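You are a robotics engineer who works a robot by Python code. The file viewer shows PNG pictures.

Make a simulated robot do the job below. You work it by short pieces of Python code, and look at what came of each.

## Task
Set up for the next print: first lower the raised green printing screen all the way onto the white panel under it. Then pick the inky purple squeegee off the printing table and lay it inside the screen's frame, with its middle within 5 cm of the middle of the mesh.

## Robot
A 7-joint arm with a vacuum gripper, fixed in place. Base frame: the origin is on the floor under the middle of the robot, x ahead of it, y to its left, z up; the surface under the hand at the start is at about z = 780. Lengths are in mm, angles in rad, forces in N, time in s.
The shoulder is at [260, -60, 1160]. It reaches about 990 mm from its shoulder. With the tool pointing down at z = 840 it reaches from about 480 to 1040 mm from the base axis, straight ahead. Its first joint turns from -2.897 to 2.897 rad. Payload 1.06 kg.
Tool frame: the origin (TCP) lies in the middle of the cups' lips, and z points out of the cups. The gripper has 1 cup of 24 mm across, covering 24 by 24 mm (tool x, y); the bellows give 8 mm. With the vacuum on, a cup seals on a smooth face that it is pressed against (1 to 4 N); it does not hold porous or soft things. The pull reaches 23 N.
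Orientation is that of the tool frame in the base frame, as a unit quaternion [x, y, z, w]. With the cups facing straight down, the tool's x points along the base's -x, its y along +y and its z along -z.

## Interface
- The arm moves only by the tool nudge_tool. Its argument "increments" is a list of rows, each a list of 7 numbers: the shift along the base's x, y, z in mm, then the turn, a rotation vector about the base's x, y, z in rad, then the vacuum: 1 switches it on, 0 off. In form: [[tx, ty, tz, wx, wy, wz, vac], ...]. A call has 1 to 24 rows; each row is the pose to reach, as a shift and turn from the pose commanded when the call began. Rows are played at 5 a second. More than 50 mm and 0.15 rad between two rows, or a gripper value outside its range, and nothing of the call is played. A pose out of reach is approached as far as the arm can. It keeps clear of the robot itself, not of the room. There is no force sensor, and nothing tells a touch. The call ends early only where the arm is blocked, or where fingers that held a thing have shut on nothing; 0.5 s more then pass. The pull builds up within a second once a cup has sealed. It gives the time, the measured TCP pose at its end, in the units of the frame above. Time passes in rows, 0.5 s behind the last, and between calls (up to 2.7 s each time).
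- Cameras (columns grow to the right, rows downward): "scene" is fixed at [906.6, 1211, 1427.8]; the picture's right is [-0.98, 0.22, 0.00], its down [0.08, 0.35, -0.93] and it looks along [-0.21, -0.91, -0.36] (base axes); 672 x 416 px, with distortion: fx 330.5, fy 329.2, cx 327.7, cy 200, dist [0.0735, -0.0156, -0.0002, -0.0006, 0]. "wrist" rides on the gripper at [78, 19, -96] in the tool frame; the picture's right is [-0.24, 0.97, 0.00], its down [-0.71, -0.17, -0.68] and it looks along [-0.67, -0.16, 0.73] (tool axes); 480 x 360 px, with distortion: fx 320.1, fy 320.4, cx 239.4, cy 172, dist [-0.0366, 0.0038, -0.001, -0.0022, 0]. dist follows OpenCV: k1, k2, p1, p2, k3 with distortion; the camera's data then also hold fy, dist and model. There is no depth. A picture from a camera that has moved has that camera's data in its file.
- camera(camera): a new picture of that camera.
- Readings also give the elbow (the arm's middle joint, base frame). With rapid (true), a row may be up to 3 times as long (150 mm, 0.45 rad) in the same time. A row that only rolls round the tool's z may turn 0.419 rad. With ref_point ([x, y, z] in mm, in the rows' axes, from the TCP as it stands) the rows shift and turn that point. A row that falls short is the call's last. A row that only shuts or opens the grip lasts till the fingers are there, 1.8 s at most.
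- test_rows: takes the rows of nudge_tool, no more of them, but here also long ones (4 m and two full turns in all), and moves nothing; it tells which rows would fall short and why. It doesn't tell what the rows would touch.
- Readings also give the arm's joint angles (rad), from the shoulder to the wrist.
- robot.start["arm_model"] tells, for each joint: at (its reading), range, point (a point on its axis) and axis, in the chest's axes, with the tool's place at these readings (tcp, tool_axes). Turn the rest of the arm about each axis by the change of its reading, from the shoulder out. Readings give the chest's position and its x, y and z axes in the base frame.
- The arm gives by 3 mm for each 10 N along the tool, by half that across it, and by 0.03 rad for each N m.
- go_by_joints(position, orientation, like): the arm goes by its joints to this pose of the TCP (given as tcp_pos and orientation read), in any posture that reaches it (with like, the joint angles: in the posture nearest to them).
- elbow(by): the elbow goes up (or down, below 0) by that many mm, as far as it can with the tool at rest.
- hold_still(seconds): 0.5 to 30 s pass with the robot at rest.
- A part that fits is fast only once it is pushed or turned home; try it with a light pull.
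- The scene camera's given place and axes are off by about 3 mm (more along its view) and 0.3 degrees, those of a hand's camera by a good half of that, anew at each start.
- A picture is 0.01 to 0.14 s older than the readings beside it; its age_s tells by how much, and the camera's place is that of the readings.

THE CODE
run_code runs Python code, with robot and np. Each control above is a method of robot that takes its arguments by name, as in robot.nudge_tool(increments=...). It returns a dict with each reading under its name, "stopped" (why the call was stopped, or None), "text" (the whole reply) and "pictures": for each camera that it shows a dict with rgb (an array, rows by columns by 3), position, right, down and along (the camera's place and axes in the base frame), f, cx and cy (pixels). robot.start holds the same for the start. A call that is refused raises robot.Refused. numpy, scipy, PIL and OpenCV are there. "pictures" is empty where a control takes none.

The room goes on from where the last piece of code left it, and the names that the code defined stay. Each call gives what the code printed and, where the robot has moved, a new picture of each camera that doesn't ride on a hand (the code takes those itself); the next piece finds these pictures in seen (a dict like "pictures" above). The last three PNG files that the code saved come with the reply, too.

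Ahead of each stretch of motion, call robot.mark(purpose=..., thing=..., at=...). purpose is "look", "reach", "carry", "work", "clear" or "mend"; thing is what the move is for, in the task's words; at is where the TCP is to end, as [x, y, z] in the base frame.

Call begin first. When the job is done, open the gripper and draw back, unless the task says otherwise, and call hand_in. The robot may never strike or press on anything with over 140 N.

Request:
begin()

```text
The code runs in /workdir/runs/start0.
clock: 0.0
tcp_pos: [575.2, 123.6, 1500.4]
orientation: [0.0, 1.0, 0.001, 0.0]
joint angles: [-0.707, -0.072, 0.009, 1.407, 0.0, 1.806, 0.716]
elbow: [267.5, -57.2, 1572.8]
chest position: [261.8, 0.7, 1159.5]
chest axes: [[1.0, -0.0002, -0.0009], [0.0002, 1.0, 0.0], [0.0009, 0.0, 1.0]]
at 0 s; pictures: scene
```

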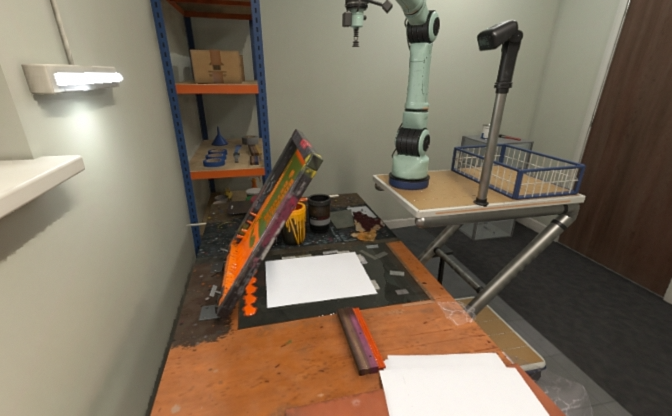

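```python
from PIL import Image
import cv2
print({k:v for k,v in robot.start.items() if k not in('pictures',)})
s=robot.camera(camera='scene'); w=robot.camera(camera='wrist')
S0=s['pictures']['scene']; W0=w['pictures']['wrist']
for p in (S0,W0): print({k:v for k,v in p.items() if k!='rgb'})
Image.fromarray(S0['rgb']).resize((2016,1248),Image.LANCZOS).save('s.png')
Image.fromarray(S0['rgb'][110:400,170:460]).resize((1450,1450),Image.LANCZOS).save('s2.png')
Image.fromarray(W0['rgb']).resize((1440,1080),Image.LANCZOS).save('w.png')
```

```text
{'stopped': None, 'text': 'clock: 0.0\ntcp_pos: [575.2, 123.6, 1500.4]\norientation: [0.0, 1.0, 0.001, 0.0]\njoint angles: [-0.707, -0.072, 0.009, 1.407, 0.0, 1.806, 0.716]\nelbow: [267.5, -57.2, 1572.8]\nchest position: [261.8, 0.7, 1159.5]\nchest axes: [[1.0, -0.0002, -0.0009], [0.0002, 1.0, 0.0], [0.0009, 0.0, 1.0]]', 'clock': 0.0, 'tcp_pos': [575.2, 123.6, 1500.4], 'orientation': [0.0, 1.0, 0.001, 0.0], 'joint angles': [-0.707, -0.072, 0.009, 1.407, 0.0, 1.806, 0.716], 'elbow': [267.5, -57.2, 1572.8], 'chest position': [261.8, 0.7, 1159.5], 'chest axes': [[1.0, -0.0002, -0.0009], [0.0002, 1.0, 0.0], [0.0009, 0.0, 1.0]], 'arm_model': {'at': [-0.70599, -0.07208, 0.00908, 1.40743, 0.0007, 1.80624, 0.71541], 'range': [[-2.86234, 2.86234], [-1.46608, 2.05949], [-2.56563, 2.56563], [0.03491, 2.56563], [-2.86234, 2.86234], [-2.00713, 2.00713], [-3.00197, 3.00197]], 'point': [[-0.9, -60.0, -149.4], [-1.0, -60.0, 0.6], [-7.9, -65.8, 124.2], [5.7, -53.5, 415.7], [84.8, 15.3, 481.6], [312.4, 122.8, 540.0], [312.5, 122.8, 470.0]], 'axis': [[0.0009, 0.0, -1.0], [-0.6488, 0.761, -0.0006], [-0.0557, -0.0468, 0.9973], [-0.6556, 0.7551, -0.0012], [0.7339, 0.6377, 0.2339], [-0.6557, 0.755, -0.0006], [0.0009, 0.0, -1.0]], 'slides': [False, False, False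, False, False, False, False], 'tcp': [312.6, 122.8, 342.0], 'tool_axes': [[-1.0, 0.0002, -0.0009], [0.0002, 1.0, 0.0], [0.0009, 0.0, -1.0]]}}
{'position': array([ 906.6, 1211. , 1427.8]), 'right': array([-0.9752,  0.2213,  0.    ]), 'down': array([ 0.0796,  0.3506, -0.9331]), 'along': array([-0.2065, -0.91  , -0.3595]), 'f': 330.5, 'cx': 327.7, 'cy': 200.0, 'fy': 329.2, 'dist': array([ 0.0735, -0.0156, -0.0002, -0.0006,  0.    ]), 'model': 'radial', 'age_s': 0.033}
{'position': array([ 497.1,  141.1, 1596. ]), 'right': array([ 0.2358,  0.9718, -0.0013]), 'down': array([ 0.7087, -0.171 ,  0.6844]), 'along': array([ 0.6649, -0.1623, -0.7291]), 'f': 320.1, 'cx': 239.4, 'cy': 172.0, 'fy': 320.4, 'dist': array([-0.0366,  0.0038, -0.001 , -0.0022,  0.    ]), 'model': 'radial', 'age_s': 0.037}
at 0 s; pictures: s2.png, w.png
```

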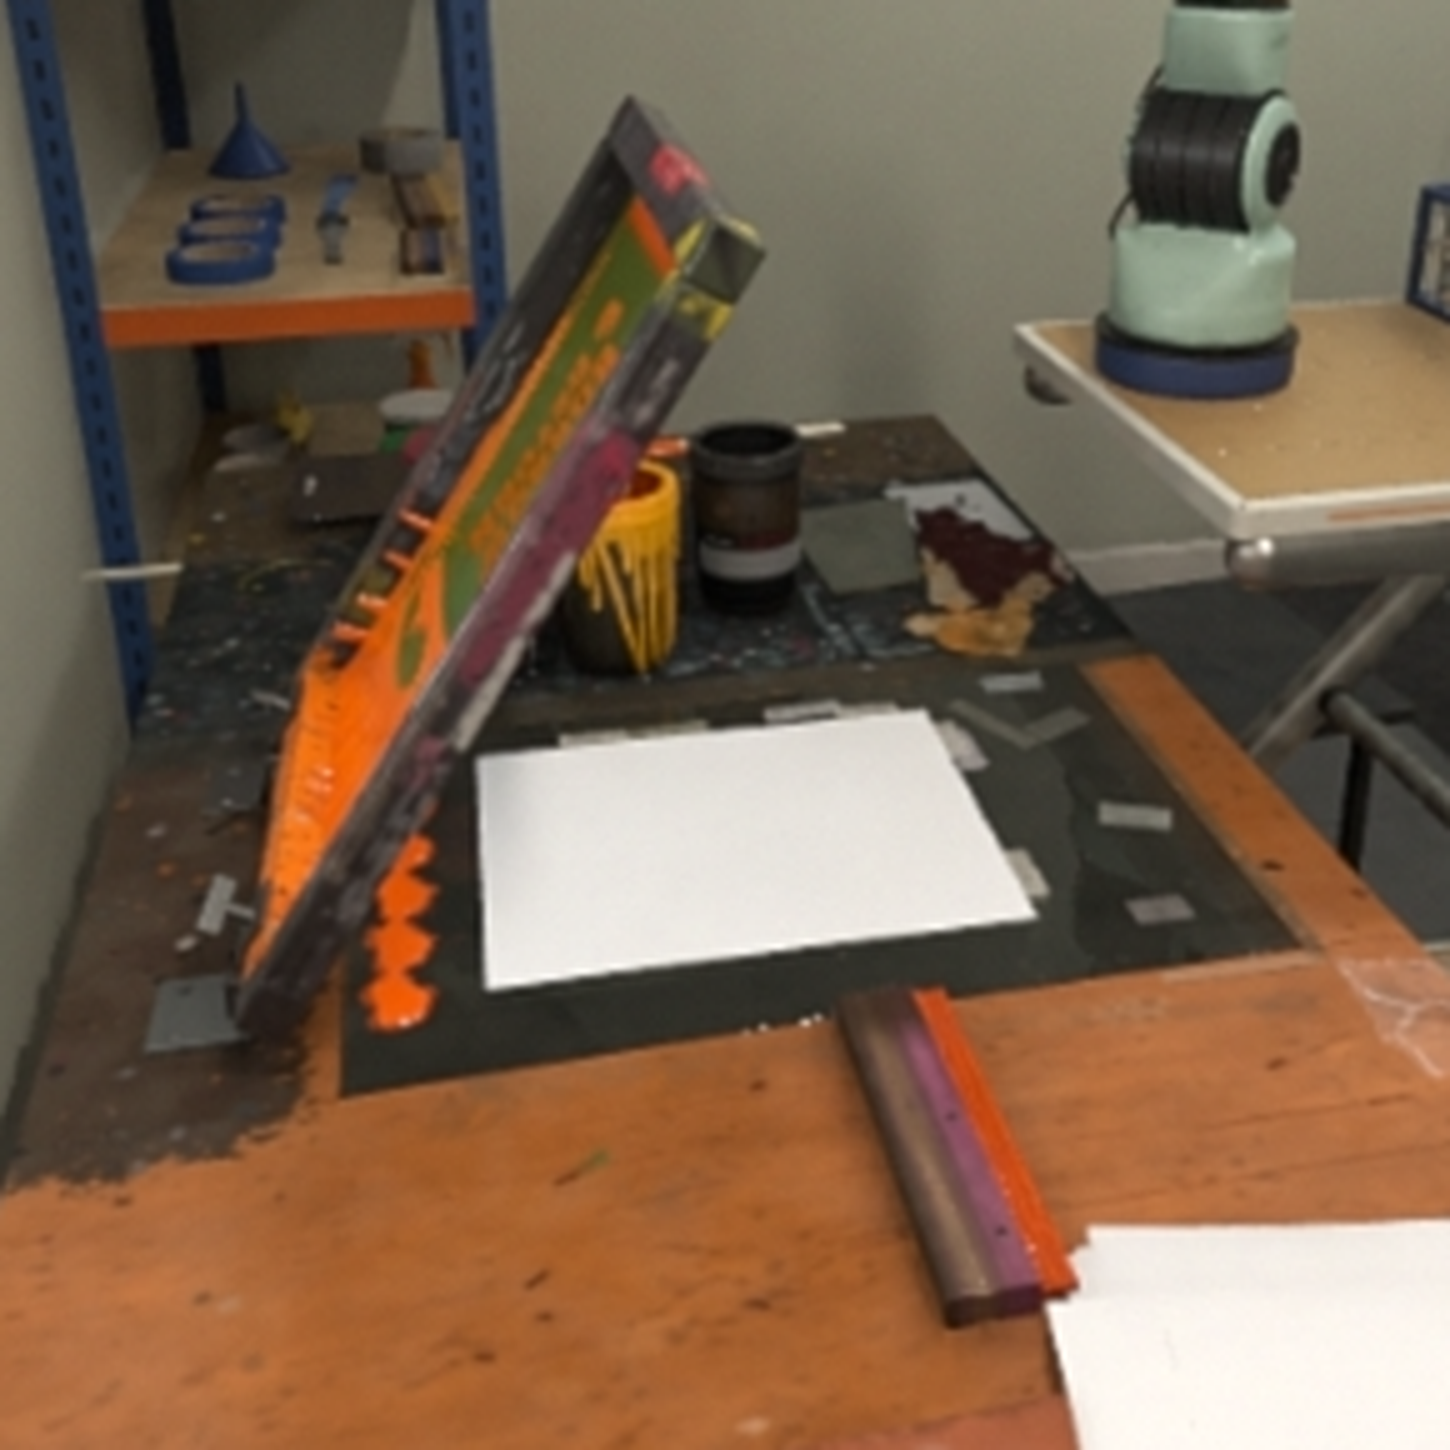

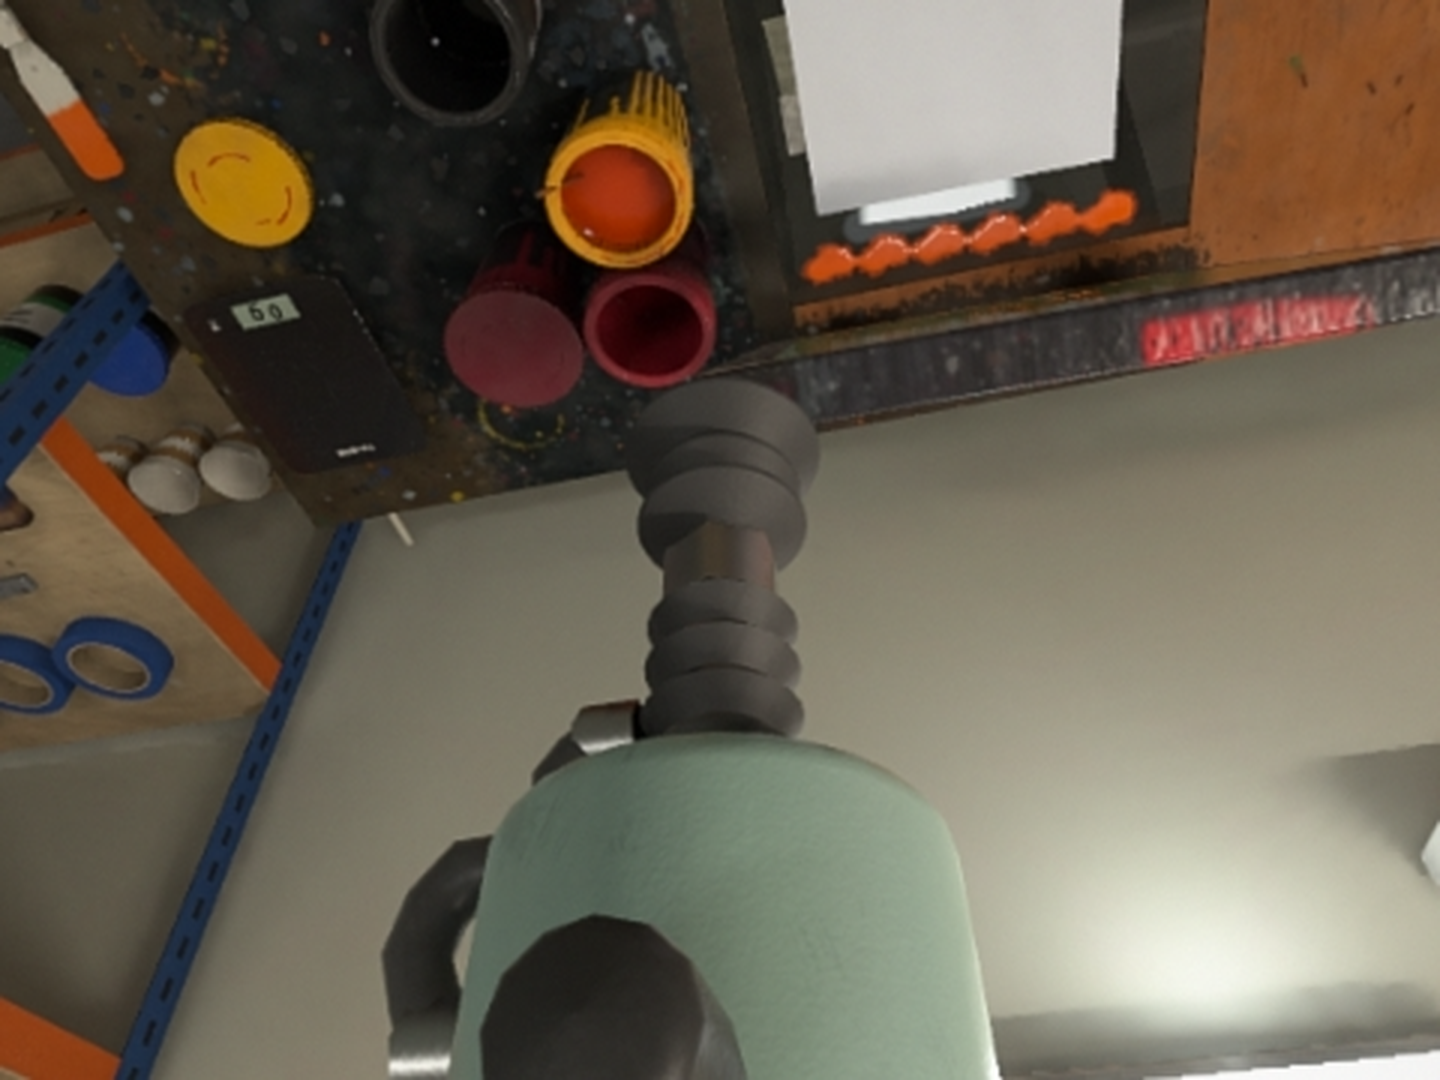

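```python
def Kd(p): return np.array([[p['f'],0,p['cx']],[0,p['fy'],p['cy']],[0,0,1.]]),np.array(p['dist'],float)
def ray(p,u,v):
    K,d=Kd(p); x,y=cv2.undistortPoints(np.array([[[u,v]]],float),K,d)[0,0]
    r=x*p['right']+y*p['down']+p['along']; return np.array(p['position'],float),r/np.linalg.norm(r)
def onz(p,u,v,z):
    o,r=ray(p,u,v); return o+r*(z-o[2])/r[2]
def proj(p,P):
    P=np.atleast_2d(np.array(P,float))-p['position']; K,d=Kd(p)
    C=np.stack([P@p['right'],P@p['down'],P@p['along']],1)
    return cv2.projectPoints(C,np.zeros(3),np.zeros(3),K,d)[0][:,0]
def tri(*obs):
    A=np.zeros((3,3));b=np.zeros(3);rs=[]
    for p,u,v in obs:
        o,r=ray(p,u,v);M=np.eye(3)-np.outer(r,r);A+=M;b+=M@o;rs.append((o,M))
    X=np.linalg.solve(A,b); return X,[round(np.linalg.norm(M@(X-o)),1) for o,M in rs]
from PIL import ImageDraw
def crop(p,x0,y0,x1,y1,sc,fn,pts=None,lines=None,step=10,gamma=1.0):
    a=p['rgb'][y0:y1,x0:x1]
    if gamma!=1: a=(255*(a/255.)**gamma).astype(np.uint8)
    im=Image.fromarray(a).resize(((x1-x0)*sc,(y1-y0)*sc),Image.BICUBIC); d=ImageDraw.Draw(im)
    T=lambda u,v:((u-x0+.5)*sc,(v-y0+.5)*sc)
    for u in range(-(-x0//step)*step,x1,step):
        X=T(u,0)[0]; d.line([(X,0),(X,8)],fill='cyan'); d.text((X+2,8),str(u),fill='cyan')
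        for v in range(-(-y0//step)*step,y1,step):
            Y=T(0,v)[1]; d.ellipse([X-1,Y-1,X+1,Y+1],fill='cyan')
    for v in range(-(-y0//step)*step,y1,step):
        Y=T(0,v)[1]; d.line([(0,Y),(8,Y)],fill='cyan'); d.text((10,Y-5),str(v),fill='cyan')
    if pts is not None:
        for u,v in proj(p,pts):
            X,Y=T(u,v); d.ellipse([X-4,Y-4,X+4,Y+4],outline='lime')
    if lines is not None:
        for L in lines:
            L=np.array(L,float)
            P=np.concatenate([np.linspace(L[i],L[i+1],12) for i in range(len(L)-1)])
            d.line([T(u,v) for u,v in proj(p,P)],fill='lime',width=1)
    im.save(fn)
np.set_printoptions(precision=3,suppress=True)
f=lambda X,Y:(170+X/5-.5,110+Y/5-.5)
g=lambda X,Y:(X/3-.5,Y/3-.5)
print(tri((S0,*f(476,757)),(W0,*g(818,215))))
print(tri((S0,*f(486,989)),(W0,*g(1114,157))))
print(tri((S0,*f(340,1098)),(W0,*g(1189,226))))
for q in [(476,757),(486,989),(1036,916),(924,710),(245,1040),(150,1050),(950,1325),(1040,1312),(1078,1290),(945,990),(838,1000)]: print(q,onz(S0,*f(*q),780))
crop(S0,270,115,340,195,16,'a.png',gamma=.7)
crop(S0,190,250,280,335,14,'b.png',gamma=.6)
crop(W0,220,60,480,170,6,'c.png',gamma=.7)
```

```text
(array([897.817, 133.942, 782.821]), [np.float64(0.4), np.float64(0.4)])
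(array([903.731, 393.654, 782.66 ]), [np.float64(0.3), np.float64(0.3)])
(array([984.417, 463.314, 782.96 ]), [np.float64(0.7), np.float64(0.7)])
(476, 757) [898.112 128.852 780.   ]
(486, 989) [903.991 390.058 780.   ]
(1036, 916) [564.27  397.328 780.   ]
(924, 710) [557.274 137.068 780.   ]
(245, 1040) [1037.041  401.539  780.   ]
(150, 1050) [1087.182  397.12   780.   ]
(950, 1325) [709.308 669.205 780.   ]
(1040, 1312) [666.806 671.457 780.   ]
(1078, 1290) [645.185 663.955 780.   ]
(945, 990) [641.403 451.529 780.   ]
(838, 1000) [704.926 446.269 780.   ]
at 0 s; pictures: a.png, b.png, c.png
```

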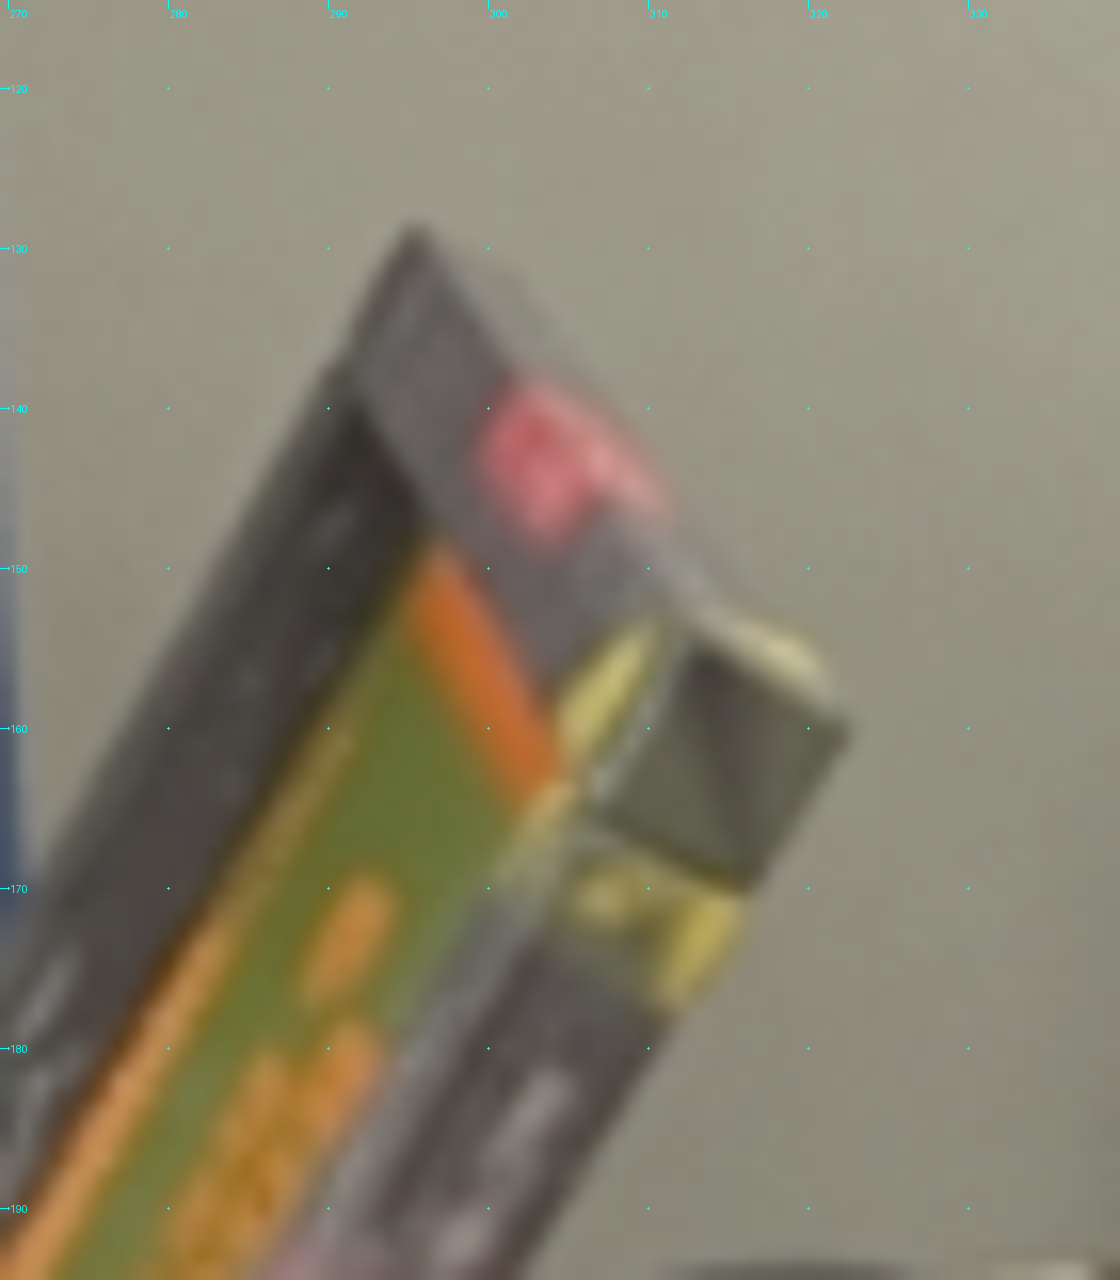

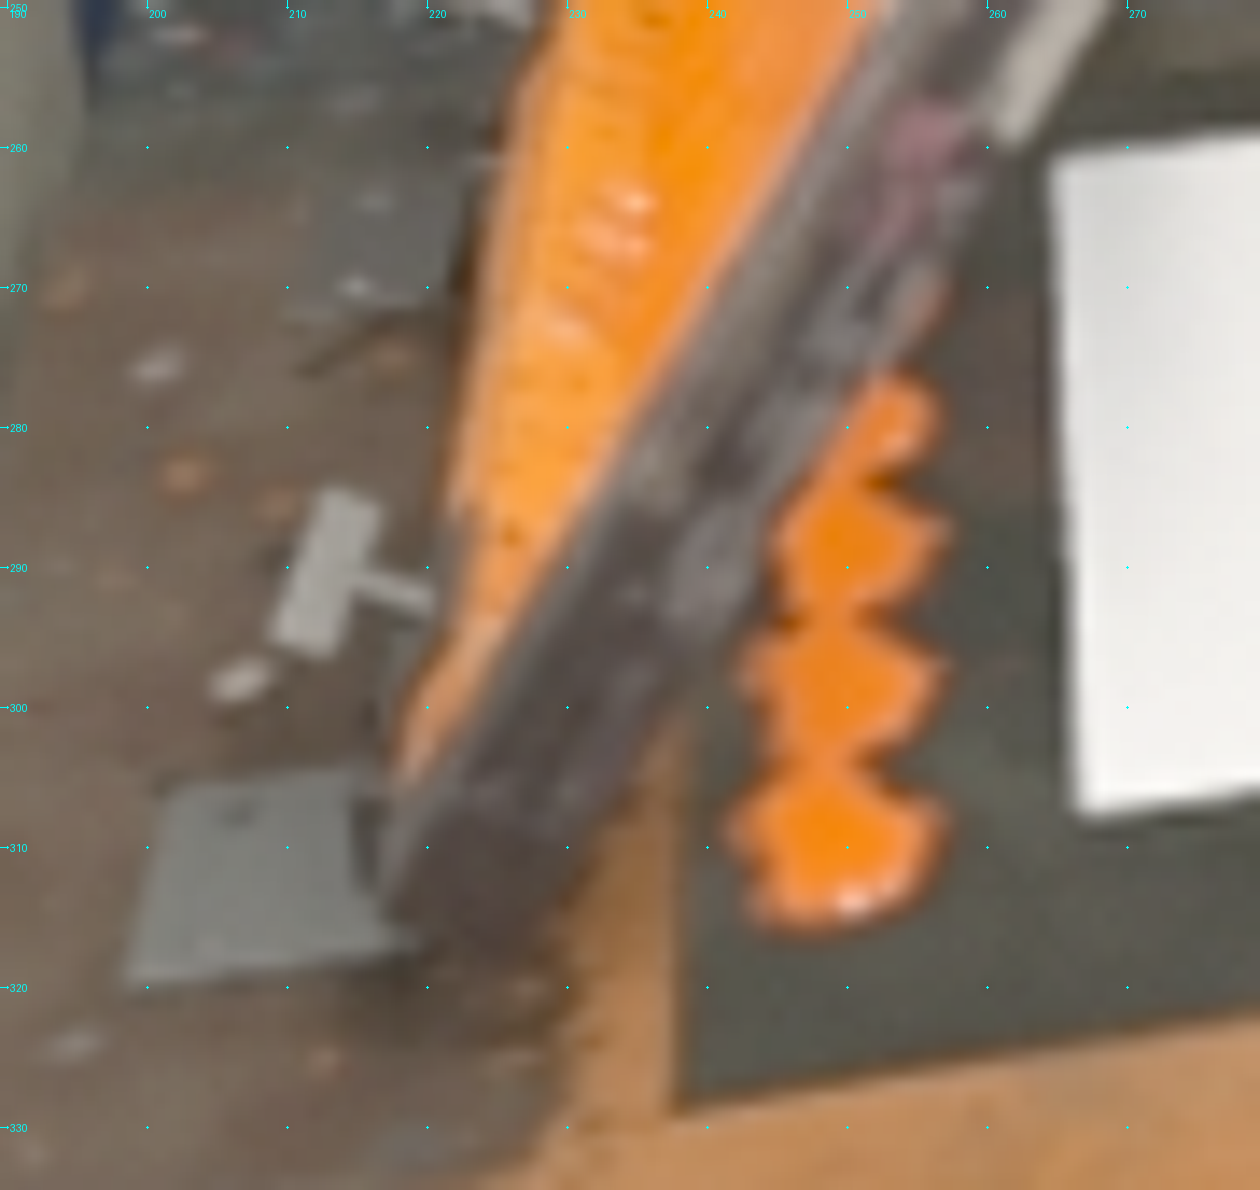

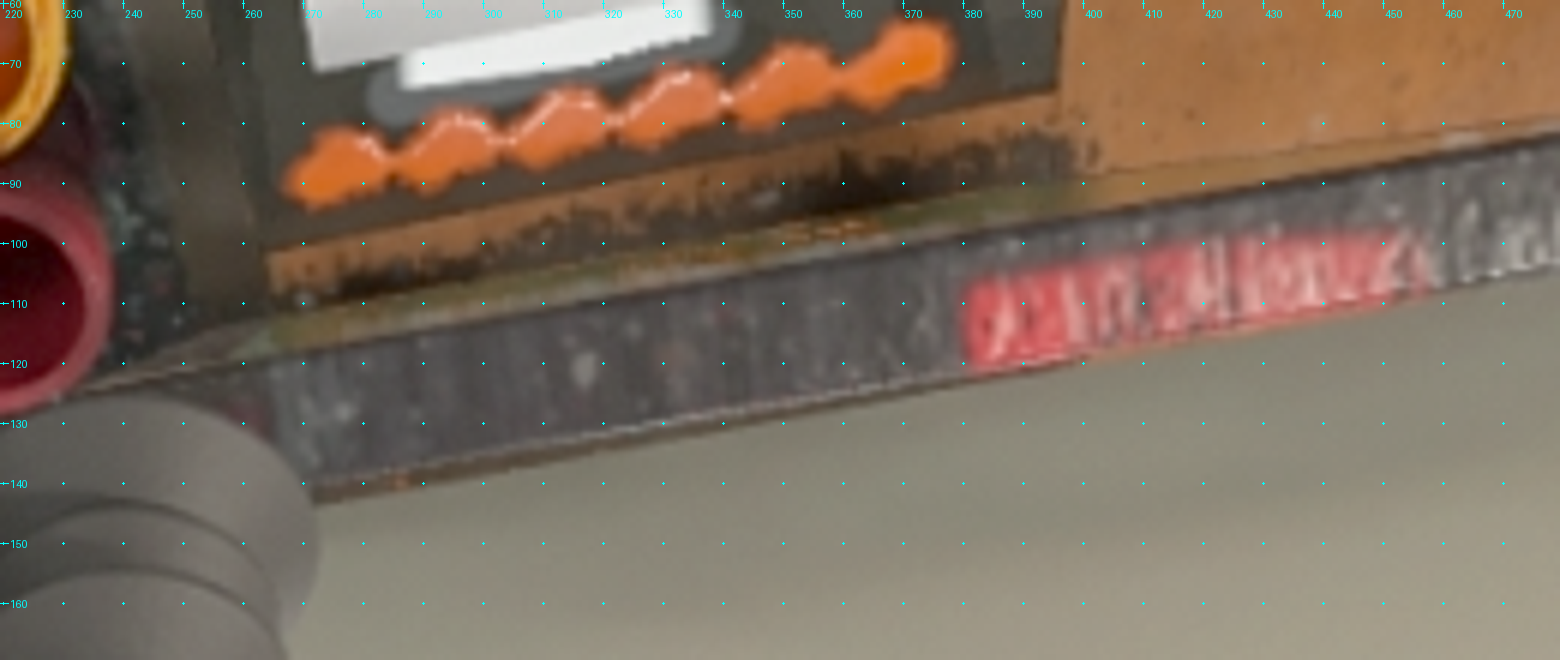

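```python
from scipy.optimize import least_squares
from scipy.spatial.transform import Rotation as Rot
pc=np.array([onz(S0,*f(*q),782.8) for q in [(476,757),(486,989),(1036,916),(924,710)]]); print(pc,pc.mean(0))
def FP(q,a,b,c,th=None):
    # a along from the rear bottom edge, b across (+y), c normal
    x0,y0,z0,yaw,t,L,Wd,T,bw=q
    if th is not None: t=th
    ex=np.array([np.cos(yaw),np.sin(yaw),0]);ey=np.array([-np.sin(yaw),np.cos(yaw),0]);ez=np.array([0,0,1.])
    u=-ex*np.cos(t)+ez*np.sin(t); n=ex*np.sin(t)+ez*np.cos(t)
    return np.array([x0,y0,z0])+a*u+b*ey+c*n
def dl(p,A,B,uv):
    o,r=ray(p,*uv); n=np.cross(A-o,B-o); n/=np.linalg.norm(n); return n@r*p['f']
def res(q):
    x0,y0,z0,yaw,t,L,Wd,T,bw=q;h=Wd/2;R=[]
    for (a,b,c),uv,wt in [((L,h,T),(312.0,154.0),1),((L,h,0),(322.8,160),1),((L-bw,h,0),(316.5,170.5),1),((L-bw,h,T),(305.7,165),1),((L,-h,T),(295.3,128),1),((0,h,T),(216.5,314.5),.7),((0,h,0),(225.5,319.5),.4),((bw,h,T),(221,307),.3)]:
        R+=list(wt*(proj(S0,FP(q,a,b,c))[0]-uv))
    for uv in [(266,118.5),(478,82.5),(370,100.5)]: R.append(dl(W0,FP(q,L,-h,0),FP(q,L,h,0),uv))
    for uv in [(272,140),(478,103.5),(380,122)]: R.append(dl(W0,FP(q,L,-h,T),FP(q,L,h,T),uv))
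    R.append(dl(S0,FP(q,L,-h,T),FP(q,0,-h,T),(272,168.5)))
    R.append(dl(S0,FP(q,L,-h,T),FP(q,0,-h,T),f(345,590)))
    R.append(.5*dl(W0,FP(q,L,-h,0),FP(q,0,-h,0),(240,121)))
    R.append(.5*dl(W0,FP(q,L,-h,0),FP(q,0,-h,0),(257,113)))
    R.append((yaw+0.023)*100)
    return R
r=least_squares(res,[1020,265,790,-.023,1,540,350,30,30]);Q=r.x;print(Q,np.degrees(Q[4]),np.round(r.fun,1))
def boxl(q,th=None):
    L,Wd,T,bw=q[5:];h=Wd/2
    o=[[FP(q,a,b,c,th) for a,b in [(0,-h),(L,-h),(L,h),(0,h),(0,-h)]] for c in (0,T)]
    o+=[[FP(q,a,b,T,th) for a,b in [(bw,-h+bw),(L-bw,-h+bw),(L-bw,h-bw),(bw,h-bw),(bw,-h+bw)]]]
    o+=[[FP(q,a,b,0,th),FP(q,a,b,T,th)] for a,b in [(0,-h),(L,-h),(L,h),(0,h)]]
    return o
crop(S0,180,115,460,335,5,'a.png',lines=boxl(Q)+boxl(Q,0),step=20,gamma=.7)
crop(W0,200,40,480,170,5,'b.png',lines=boxl(Q),step=20,gamma=.7)
crop(S0,320,0,450,70,10,'c.png')
print(FP(Q,Q[5]-Q[8]/2,0,Q[7]),FP(Q,Q[5]-Q[8]/2,0,Q[7],0))
```

```text
[[898.149 133.529 782.8  ]
 [904.002 393.607 782.8  ]
 [565.75  400.845 782.8  ]
 [558.784 141.71  782.8  ]] [731.671 267.423 782.8  ]
[1003.809  259.967  815.022   -0.026    1.016  494.116  388.778   28.736
   29.965] 58.211350934545514 [ 0.4 -0.  -0.1 -0.2 -0.3  0.   0.2 -0.1 -0.5  0.3 -0.2  0.5  0.5 -0.4
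  0.2 -0.2 -0.3  0.6  0.   0.5 -1.2  0.5  0.  -0.2 -0.1 -0.1 -0.3]
[ 775.908  265.842 1237.422] [524.834 272.314 843.758]
at 0 s; pictures: a.png, b.png, c.png
```

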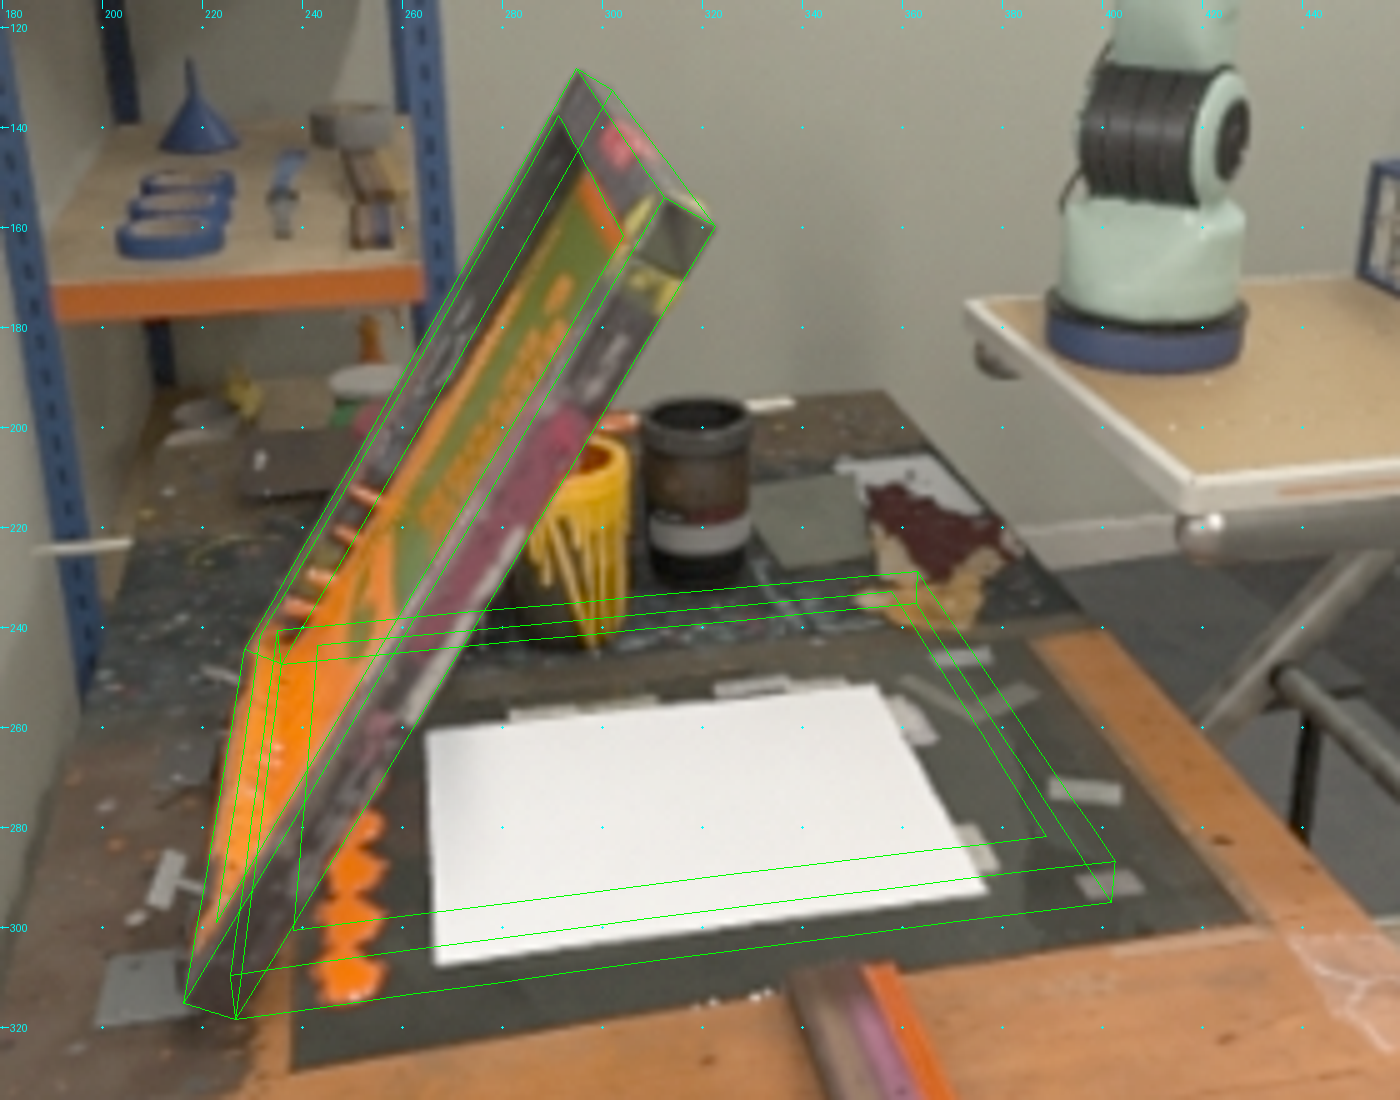

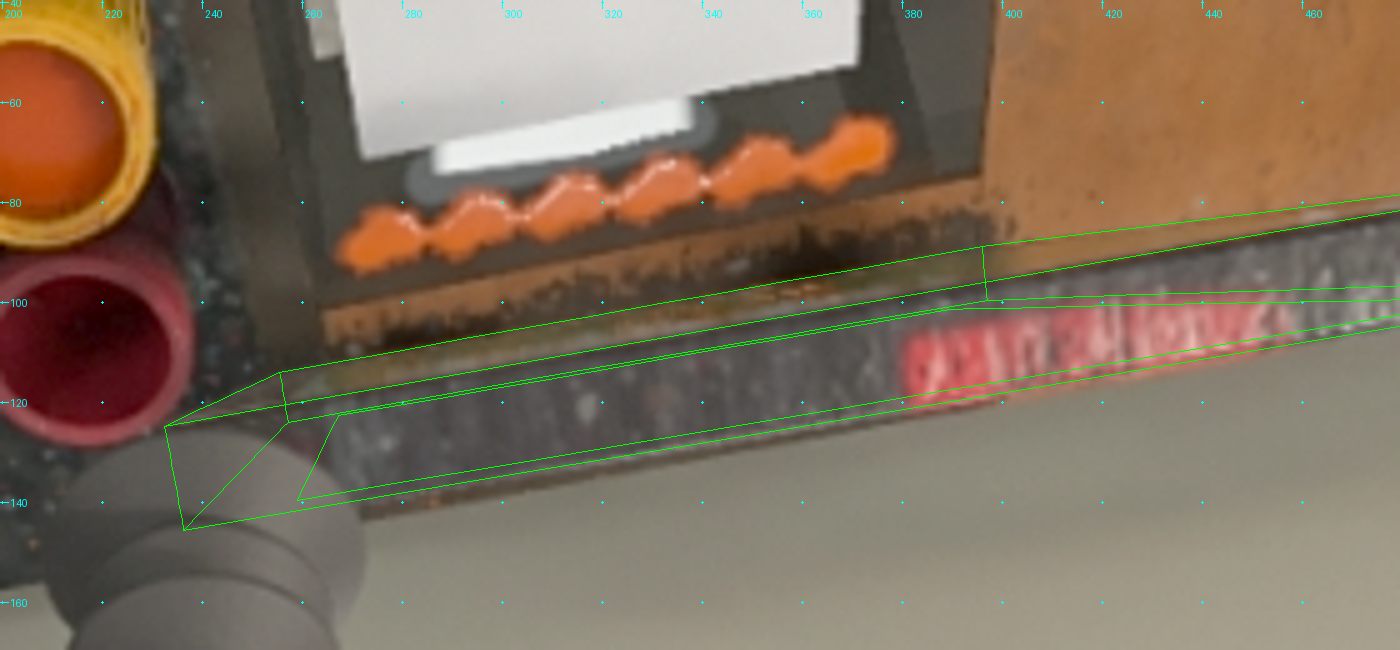

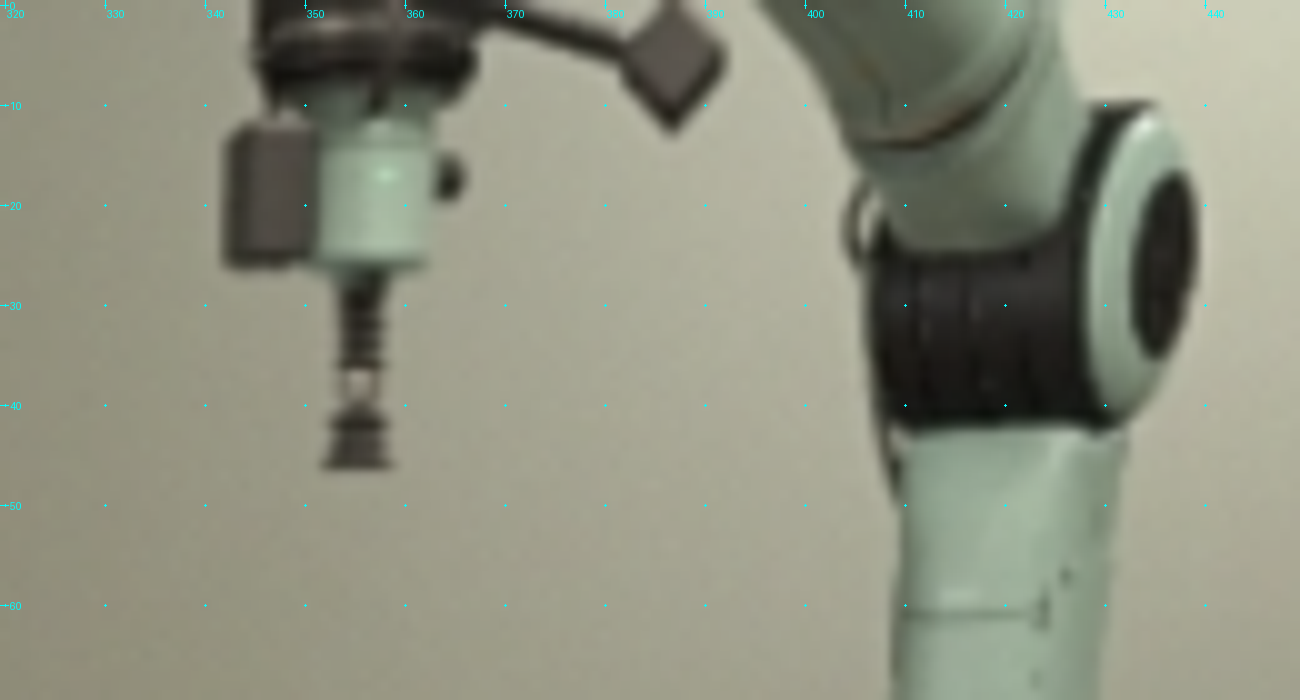

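```python
R0=Rot.from_quat([0,1,0,0])
def Rt(phi,yaw=-0.025): return Rot.from_rotvec([0,0,yaw])*Rot.from_rotvec([0,phi,0])*R0
cmdP=np.array(robot.start['tcp_pos']);cmdR=Rot.from_quat(robot.start['orientation'])
def rows(poses):
    return [[*map(float,np.array(P)-cmdP),*map(float,(R*cmdR.inv()).as_rotvec()),v] for P,R,v in poses]
L,Wd,T,bw=Q[5:]
for phi in (24,28,32):
    ps=[(FP(Q,L-15+25,0,T+30),Rt(np.radians(phi)),0),(FP(Q,L-15,0,T+6),Rt(np.radians(phi)),0)]
    print(phi,robot.test_rows(increments=rows(ps))['text'])
for th in (50,48,46,44):
    ps=[(FP(Q,L-15,0,T+6),Rt(np.radians(26)),0)]+[(FP(Q,L-15,0,T,np.radians(t))-[0,0,30*(58-t)/58],Rt(np.radians(t)),0) for t in (th,35,25,15,5,0)]
    print(th,robot.test_rows(increments=rows(ps))['text'])
for uv in [(374,176),(417,214),(585,197)]: print(onz(S0,*uv,1000))
print(onz(S0,401,241,780),onz(S0,470,318,780))
```

```text
24 every row is in reach
28 every row is in reach
32 would fall short: row 1 (row 1: joint 6 at its end (1 is at the shoulder); short by 10.0 mm and 0.017 rad; another posture of the arm reaches the last pose)
50 every row is in reach
48 every row is in reach
46 every row is in reach
44 every row is in reach
[ 395.023 -116.1   1000.   ]
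[ 407.655  315.024 1000.   ]
[-238.485  302.026 1000.   ]
[344.959  96.431 780.   ] [350.325 557.623 780.   ]
at 0 s; pictures: scene
```

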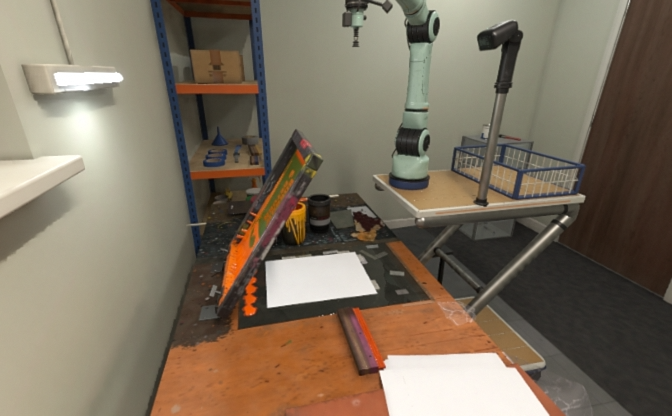

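```python
crop(S0,360,150,500,240,10,'a.png',pts=[[261,-60,z] for z in (1010,1000,980,960,1160)],lines=[[[261+70*np.cos(a),-60+70*np.sin(a),980] for a in np.linspace(0,6.283,30)]],gamma=.8)
crop(S0,325,295,400,385,14,'b.png',gamma=.7)
ROLL=np.radians(103.7)
def Rt(phi,yaw=-0.025,roll=ROLL): return Rot.from_rotvec([0,0,yaw])*Rot.from_rotvec([0,phi,0])*Rot.from_rotvec([0,0,roll])*R0
for phi in (28,30,32):
    ps=[(FP(Q,L-15+10,0,T+35),Rt(np.radians(phi)),0),(FP(Q,L-15,0,T+6),Rt(np.radians(phi)),0)]
    ps+=[(FP(Q,L-15,0,T,np.radians(t))-np.array([25,0,30])*(58-t)/58,Rt(np.radians(t)),0) for t in (48,35,25,15,5,0)]
    print(phi,robot.test_rows(increments=rows(ps))['text'])
for z in (970,980,990):
  print([onz(S0,*uv,z) for uv in [(372.5,175),(416,211)]])
```

```text
28 every row is in reach
30 every row is in reach
32 would fall short: row 1 (row 1: joint 6 at its end (1 is at the shoulder); short by 14.0 mm and 0.07 rad; another posture of the arm reaches the last pose)
[array([ 360.388, -226.375,  970.   ]), array([363.655, 226.935, 970.   ])]
[array([ 372.319, -194.978,  980.   ]), array([375.515, 248.431, 980.   ])]
[array([ 384.251, -163.581,  990.   ]), array([387.374, 269.926, 990.   ])]
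at 0 s; pictures: scene, a.png, b.png
```

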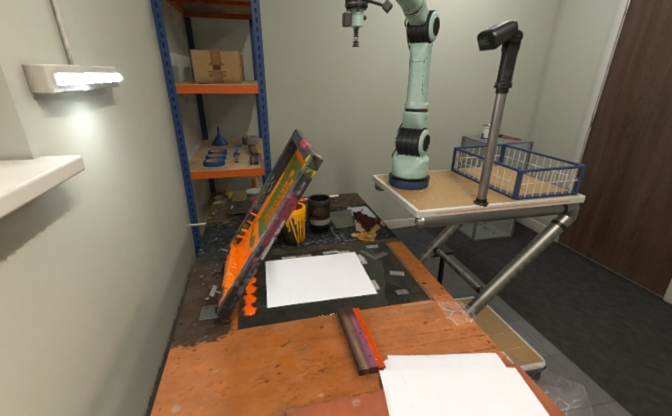

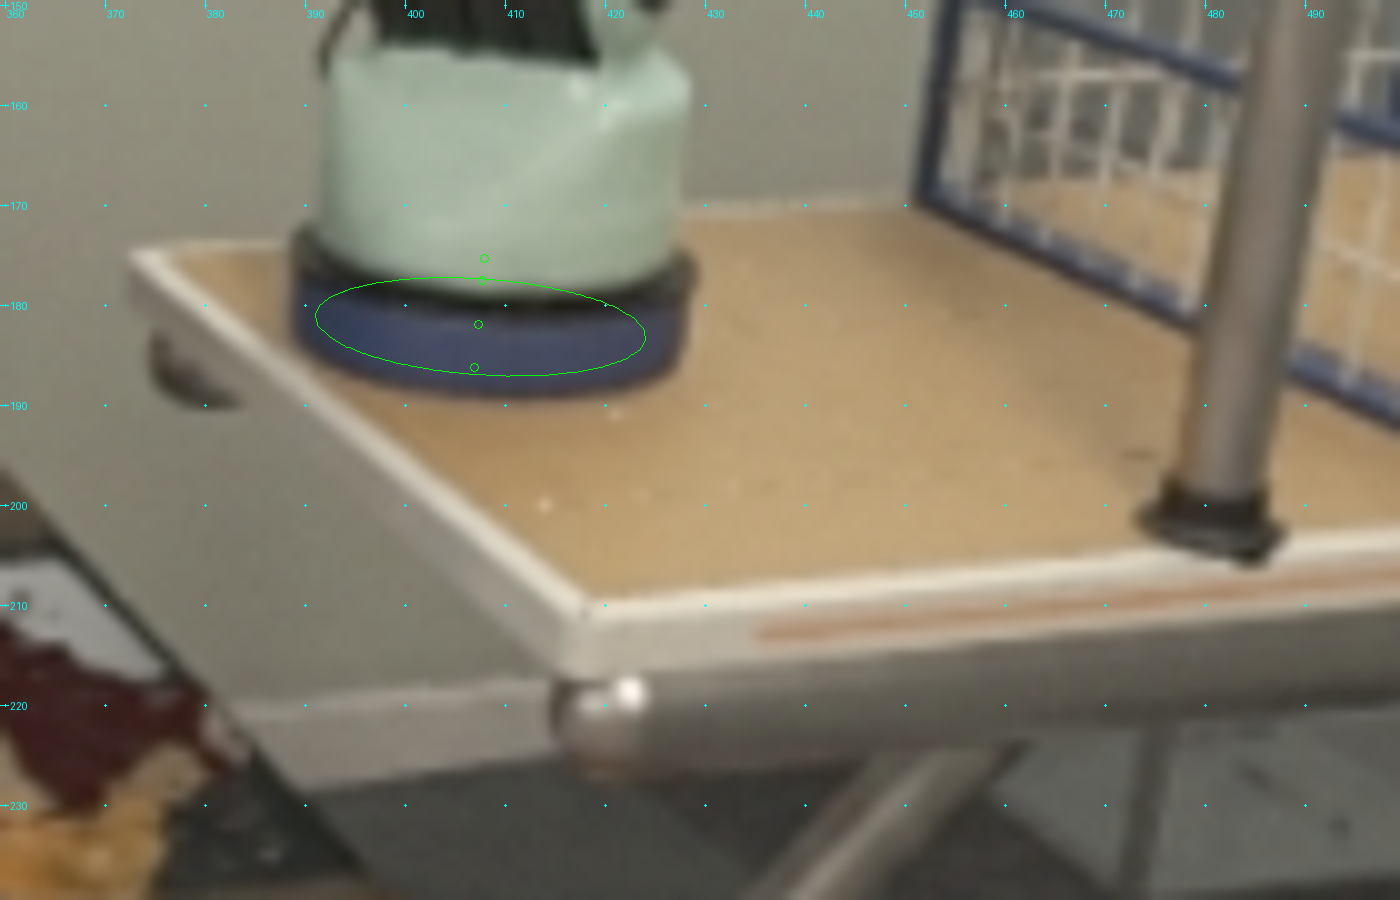

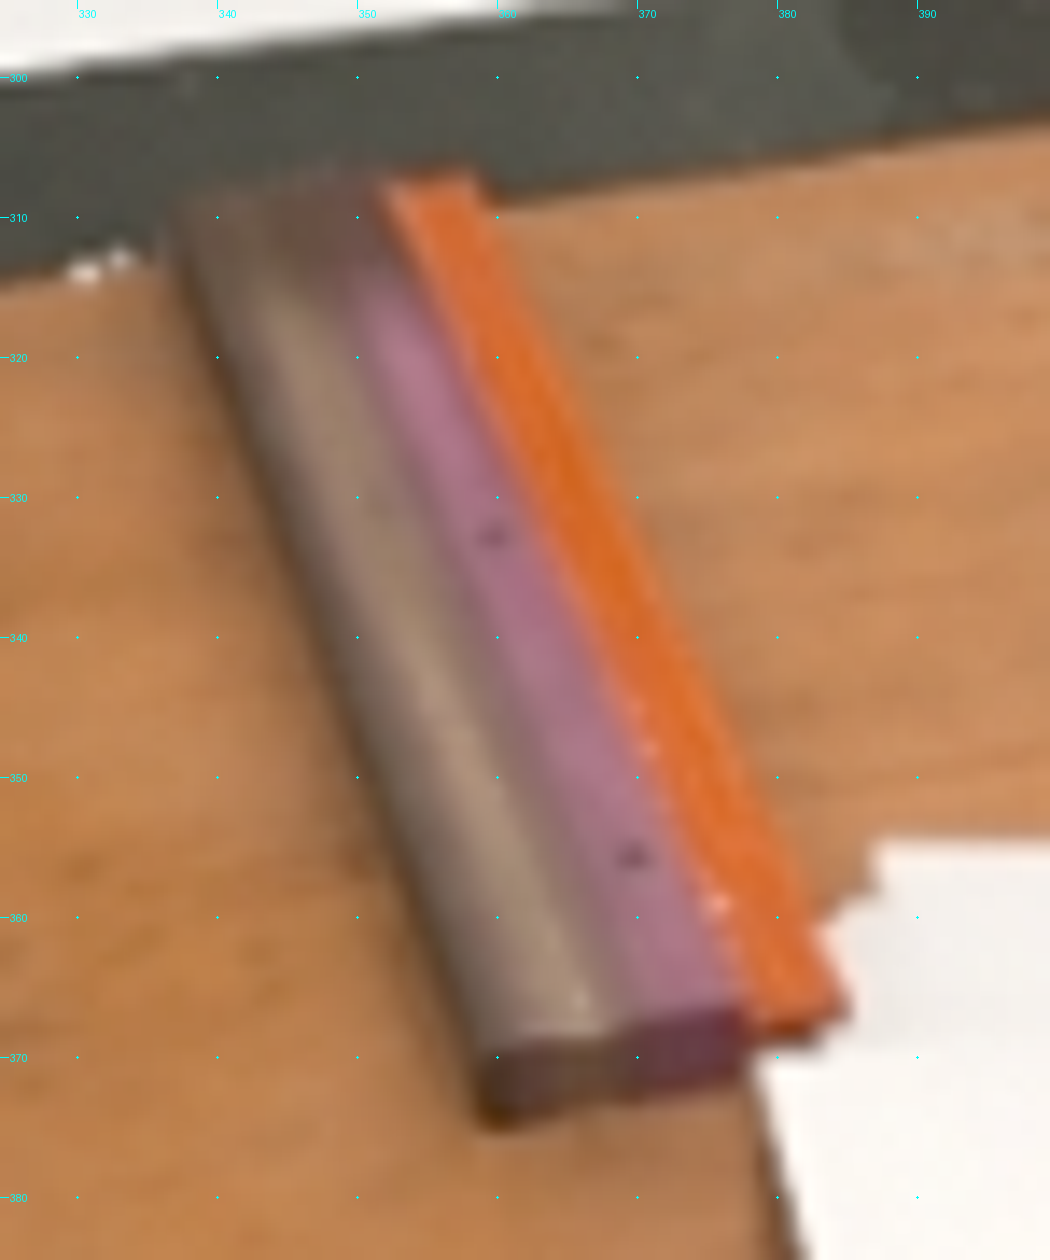

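```python
def play(poses,**k):
    global cmdP,cmdR,last
    r=robot.nudge_tool(increments=rows(poses),**k); last=r
    print(r['text'])
    if r['stopped'] is None: cmdP=np.array(poses[-1][0],float);cmdR=poses[-1][1]
    else: print('STOPPED',r['stopped'])
    print('err',np.array(r['tcp_pos'])-poses[-1][0],(Rot.from_quat(r['orientation'])*poses[-1][1].inv()).as_rotvec())
    return r
def cam(n): return robot.camera(camera=n)['pictures'][n]
A0=cmdP.copy();A2=FP(Q,L-15+15,0,T+32);A1=np.array([785,255,1430.])
def app(s): return ((1-s)**2*A0+2*s*(1-s)*A1+s*s*A2,Rt(np.radians(28)*s,roll=ROLL*s),0)
ss=[.03,.085,.155,.23,.305,.38,.455,.525,.57]
robot.mark(purpose='reach',thing='green printing screen',at=A2.tolist())
play([app(s) for s in ss])
W1=cam('wrist');S1=cam('scene')
crop(W1,0,0,480,360,3,'a.png',step=40,gamma=.7)
crop(W1,0,0,480,360,3,'b.png',lines=boxl(Q),step=40,gamma=.7)
```

```text
clock: 3.0
tcp_pos: [748.8, 233.2, 1391.1]
orientation: [-0.477, 0.868, 0.069, -0.119]
joint angles: [-0.534, 0.555, 0.145, 0.838, 0.106, 1.963, -0.311]
elbow: [471.5, 72.6, 1490.7]
joints allow a turn about the tool's z of: [3.316, -2.967]
chest position: [262.1, 1.1, 1159.5]
chest axes: [[1.0, 0.0, -0.0011], [0.0, 1.0, -0.0003], [0.0011, 0.0003, 1.0]]
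err [-0.725 -0.865  1.037] [-0.001 -0.003 -0.002]
at 3 s; pictures: scene, a.png, b.png
```

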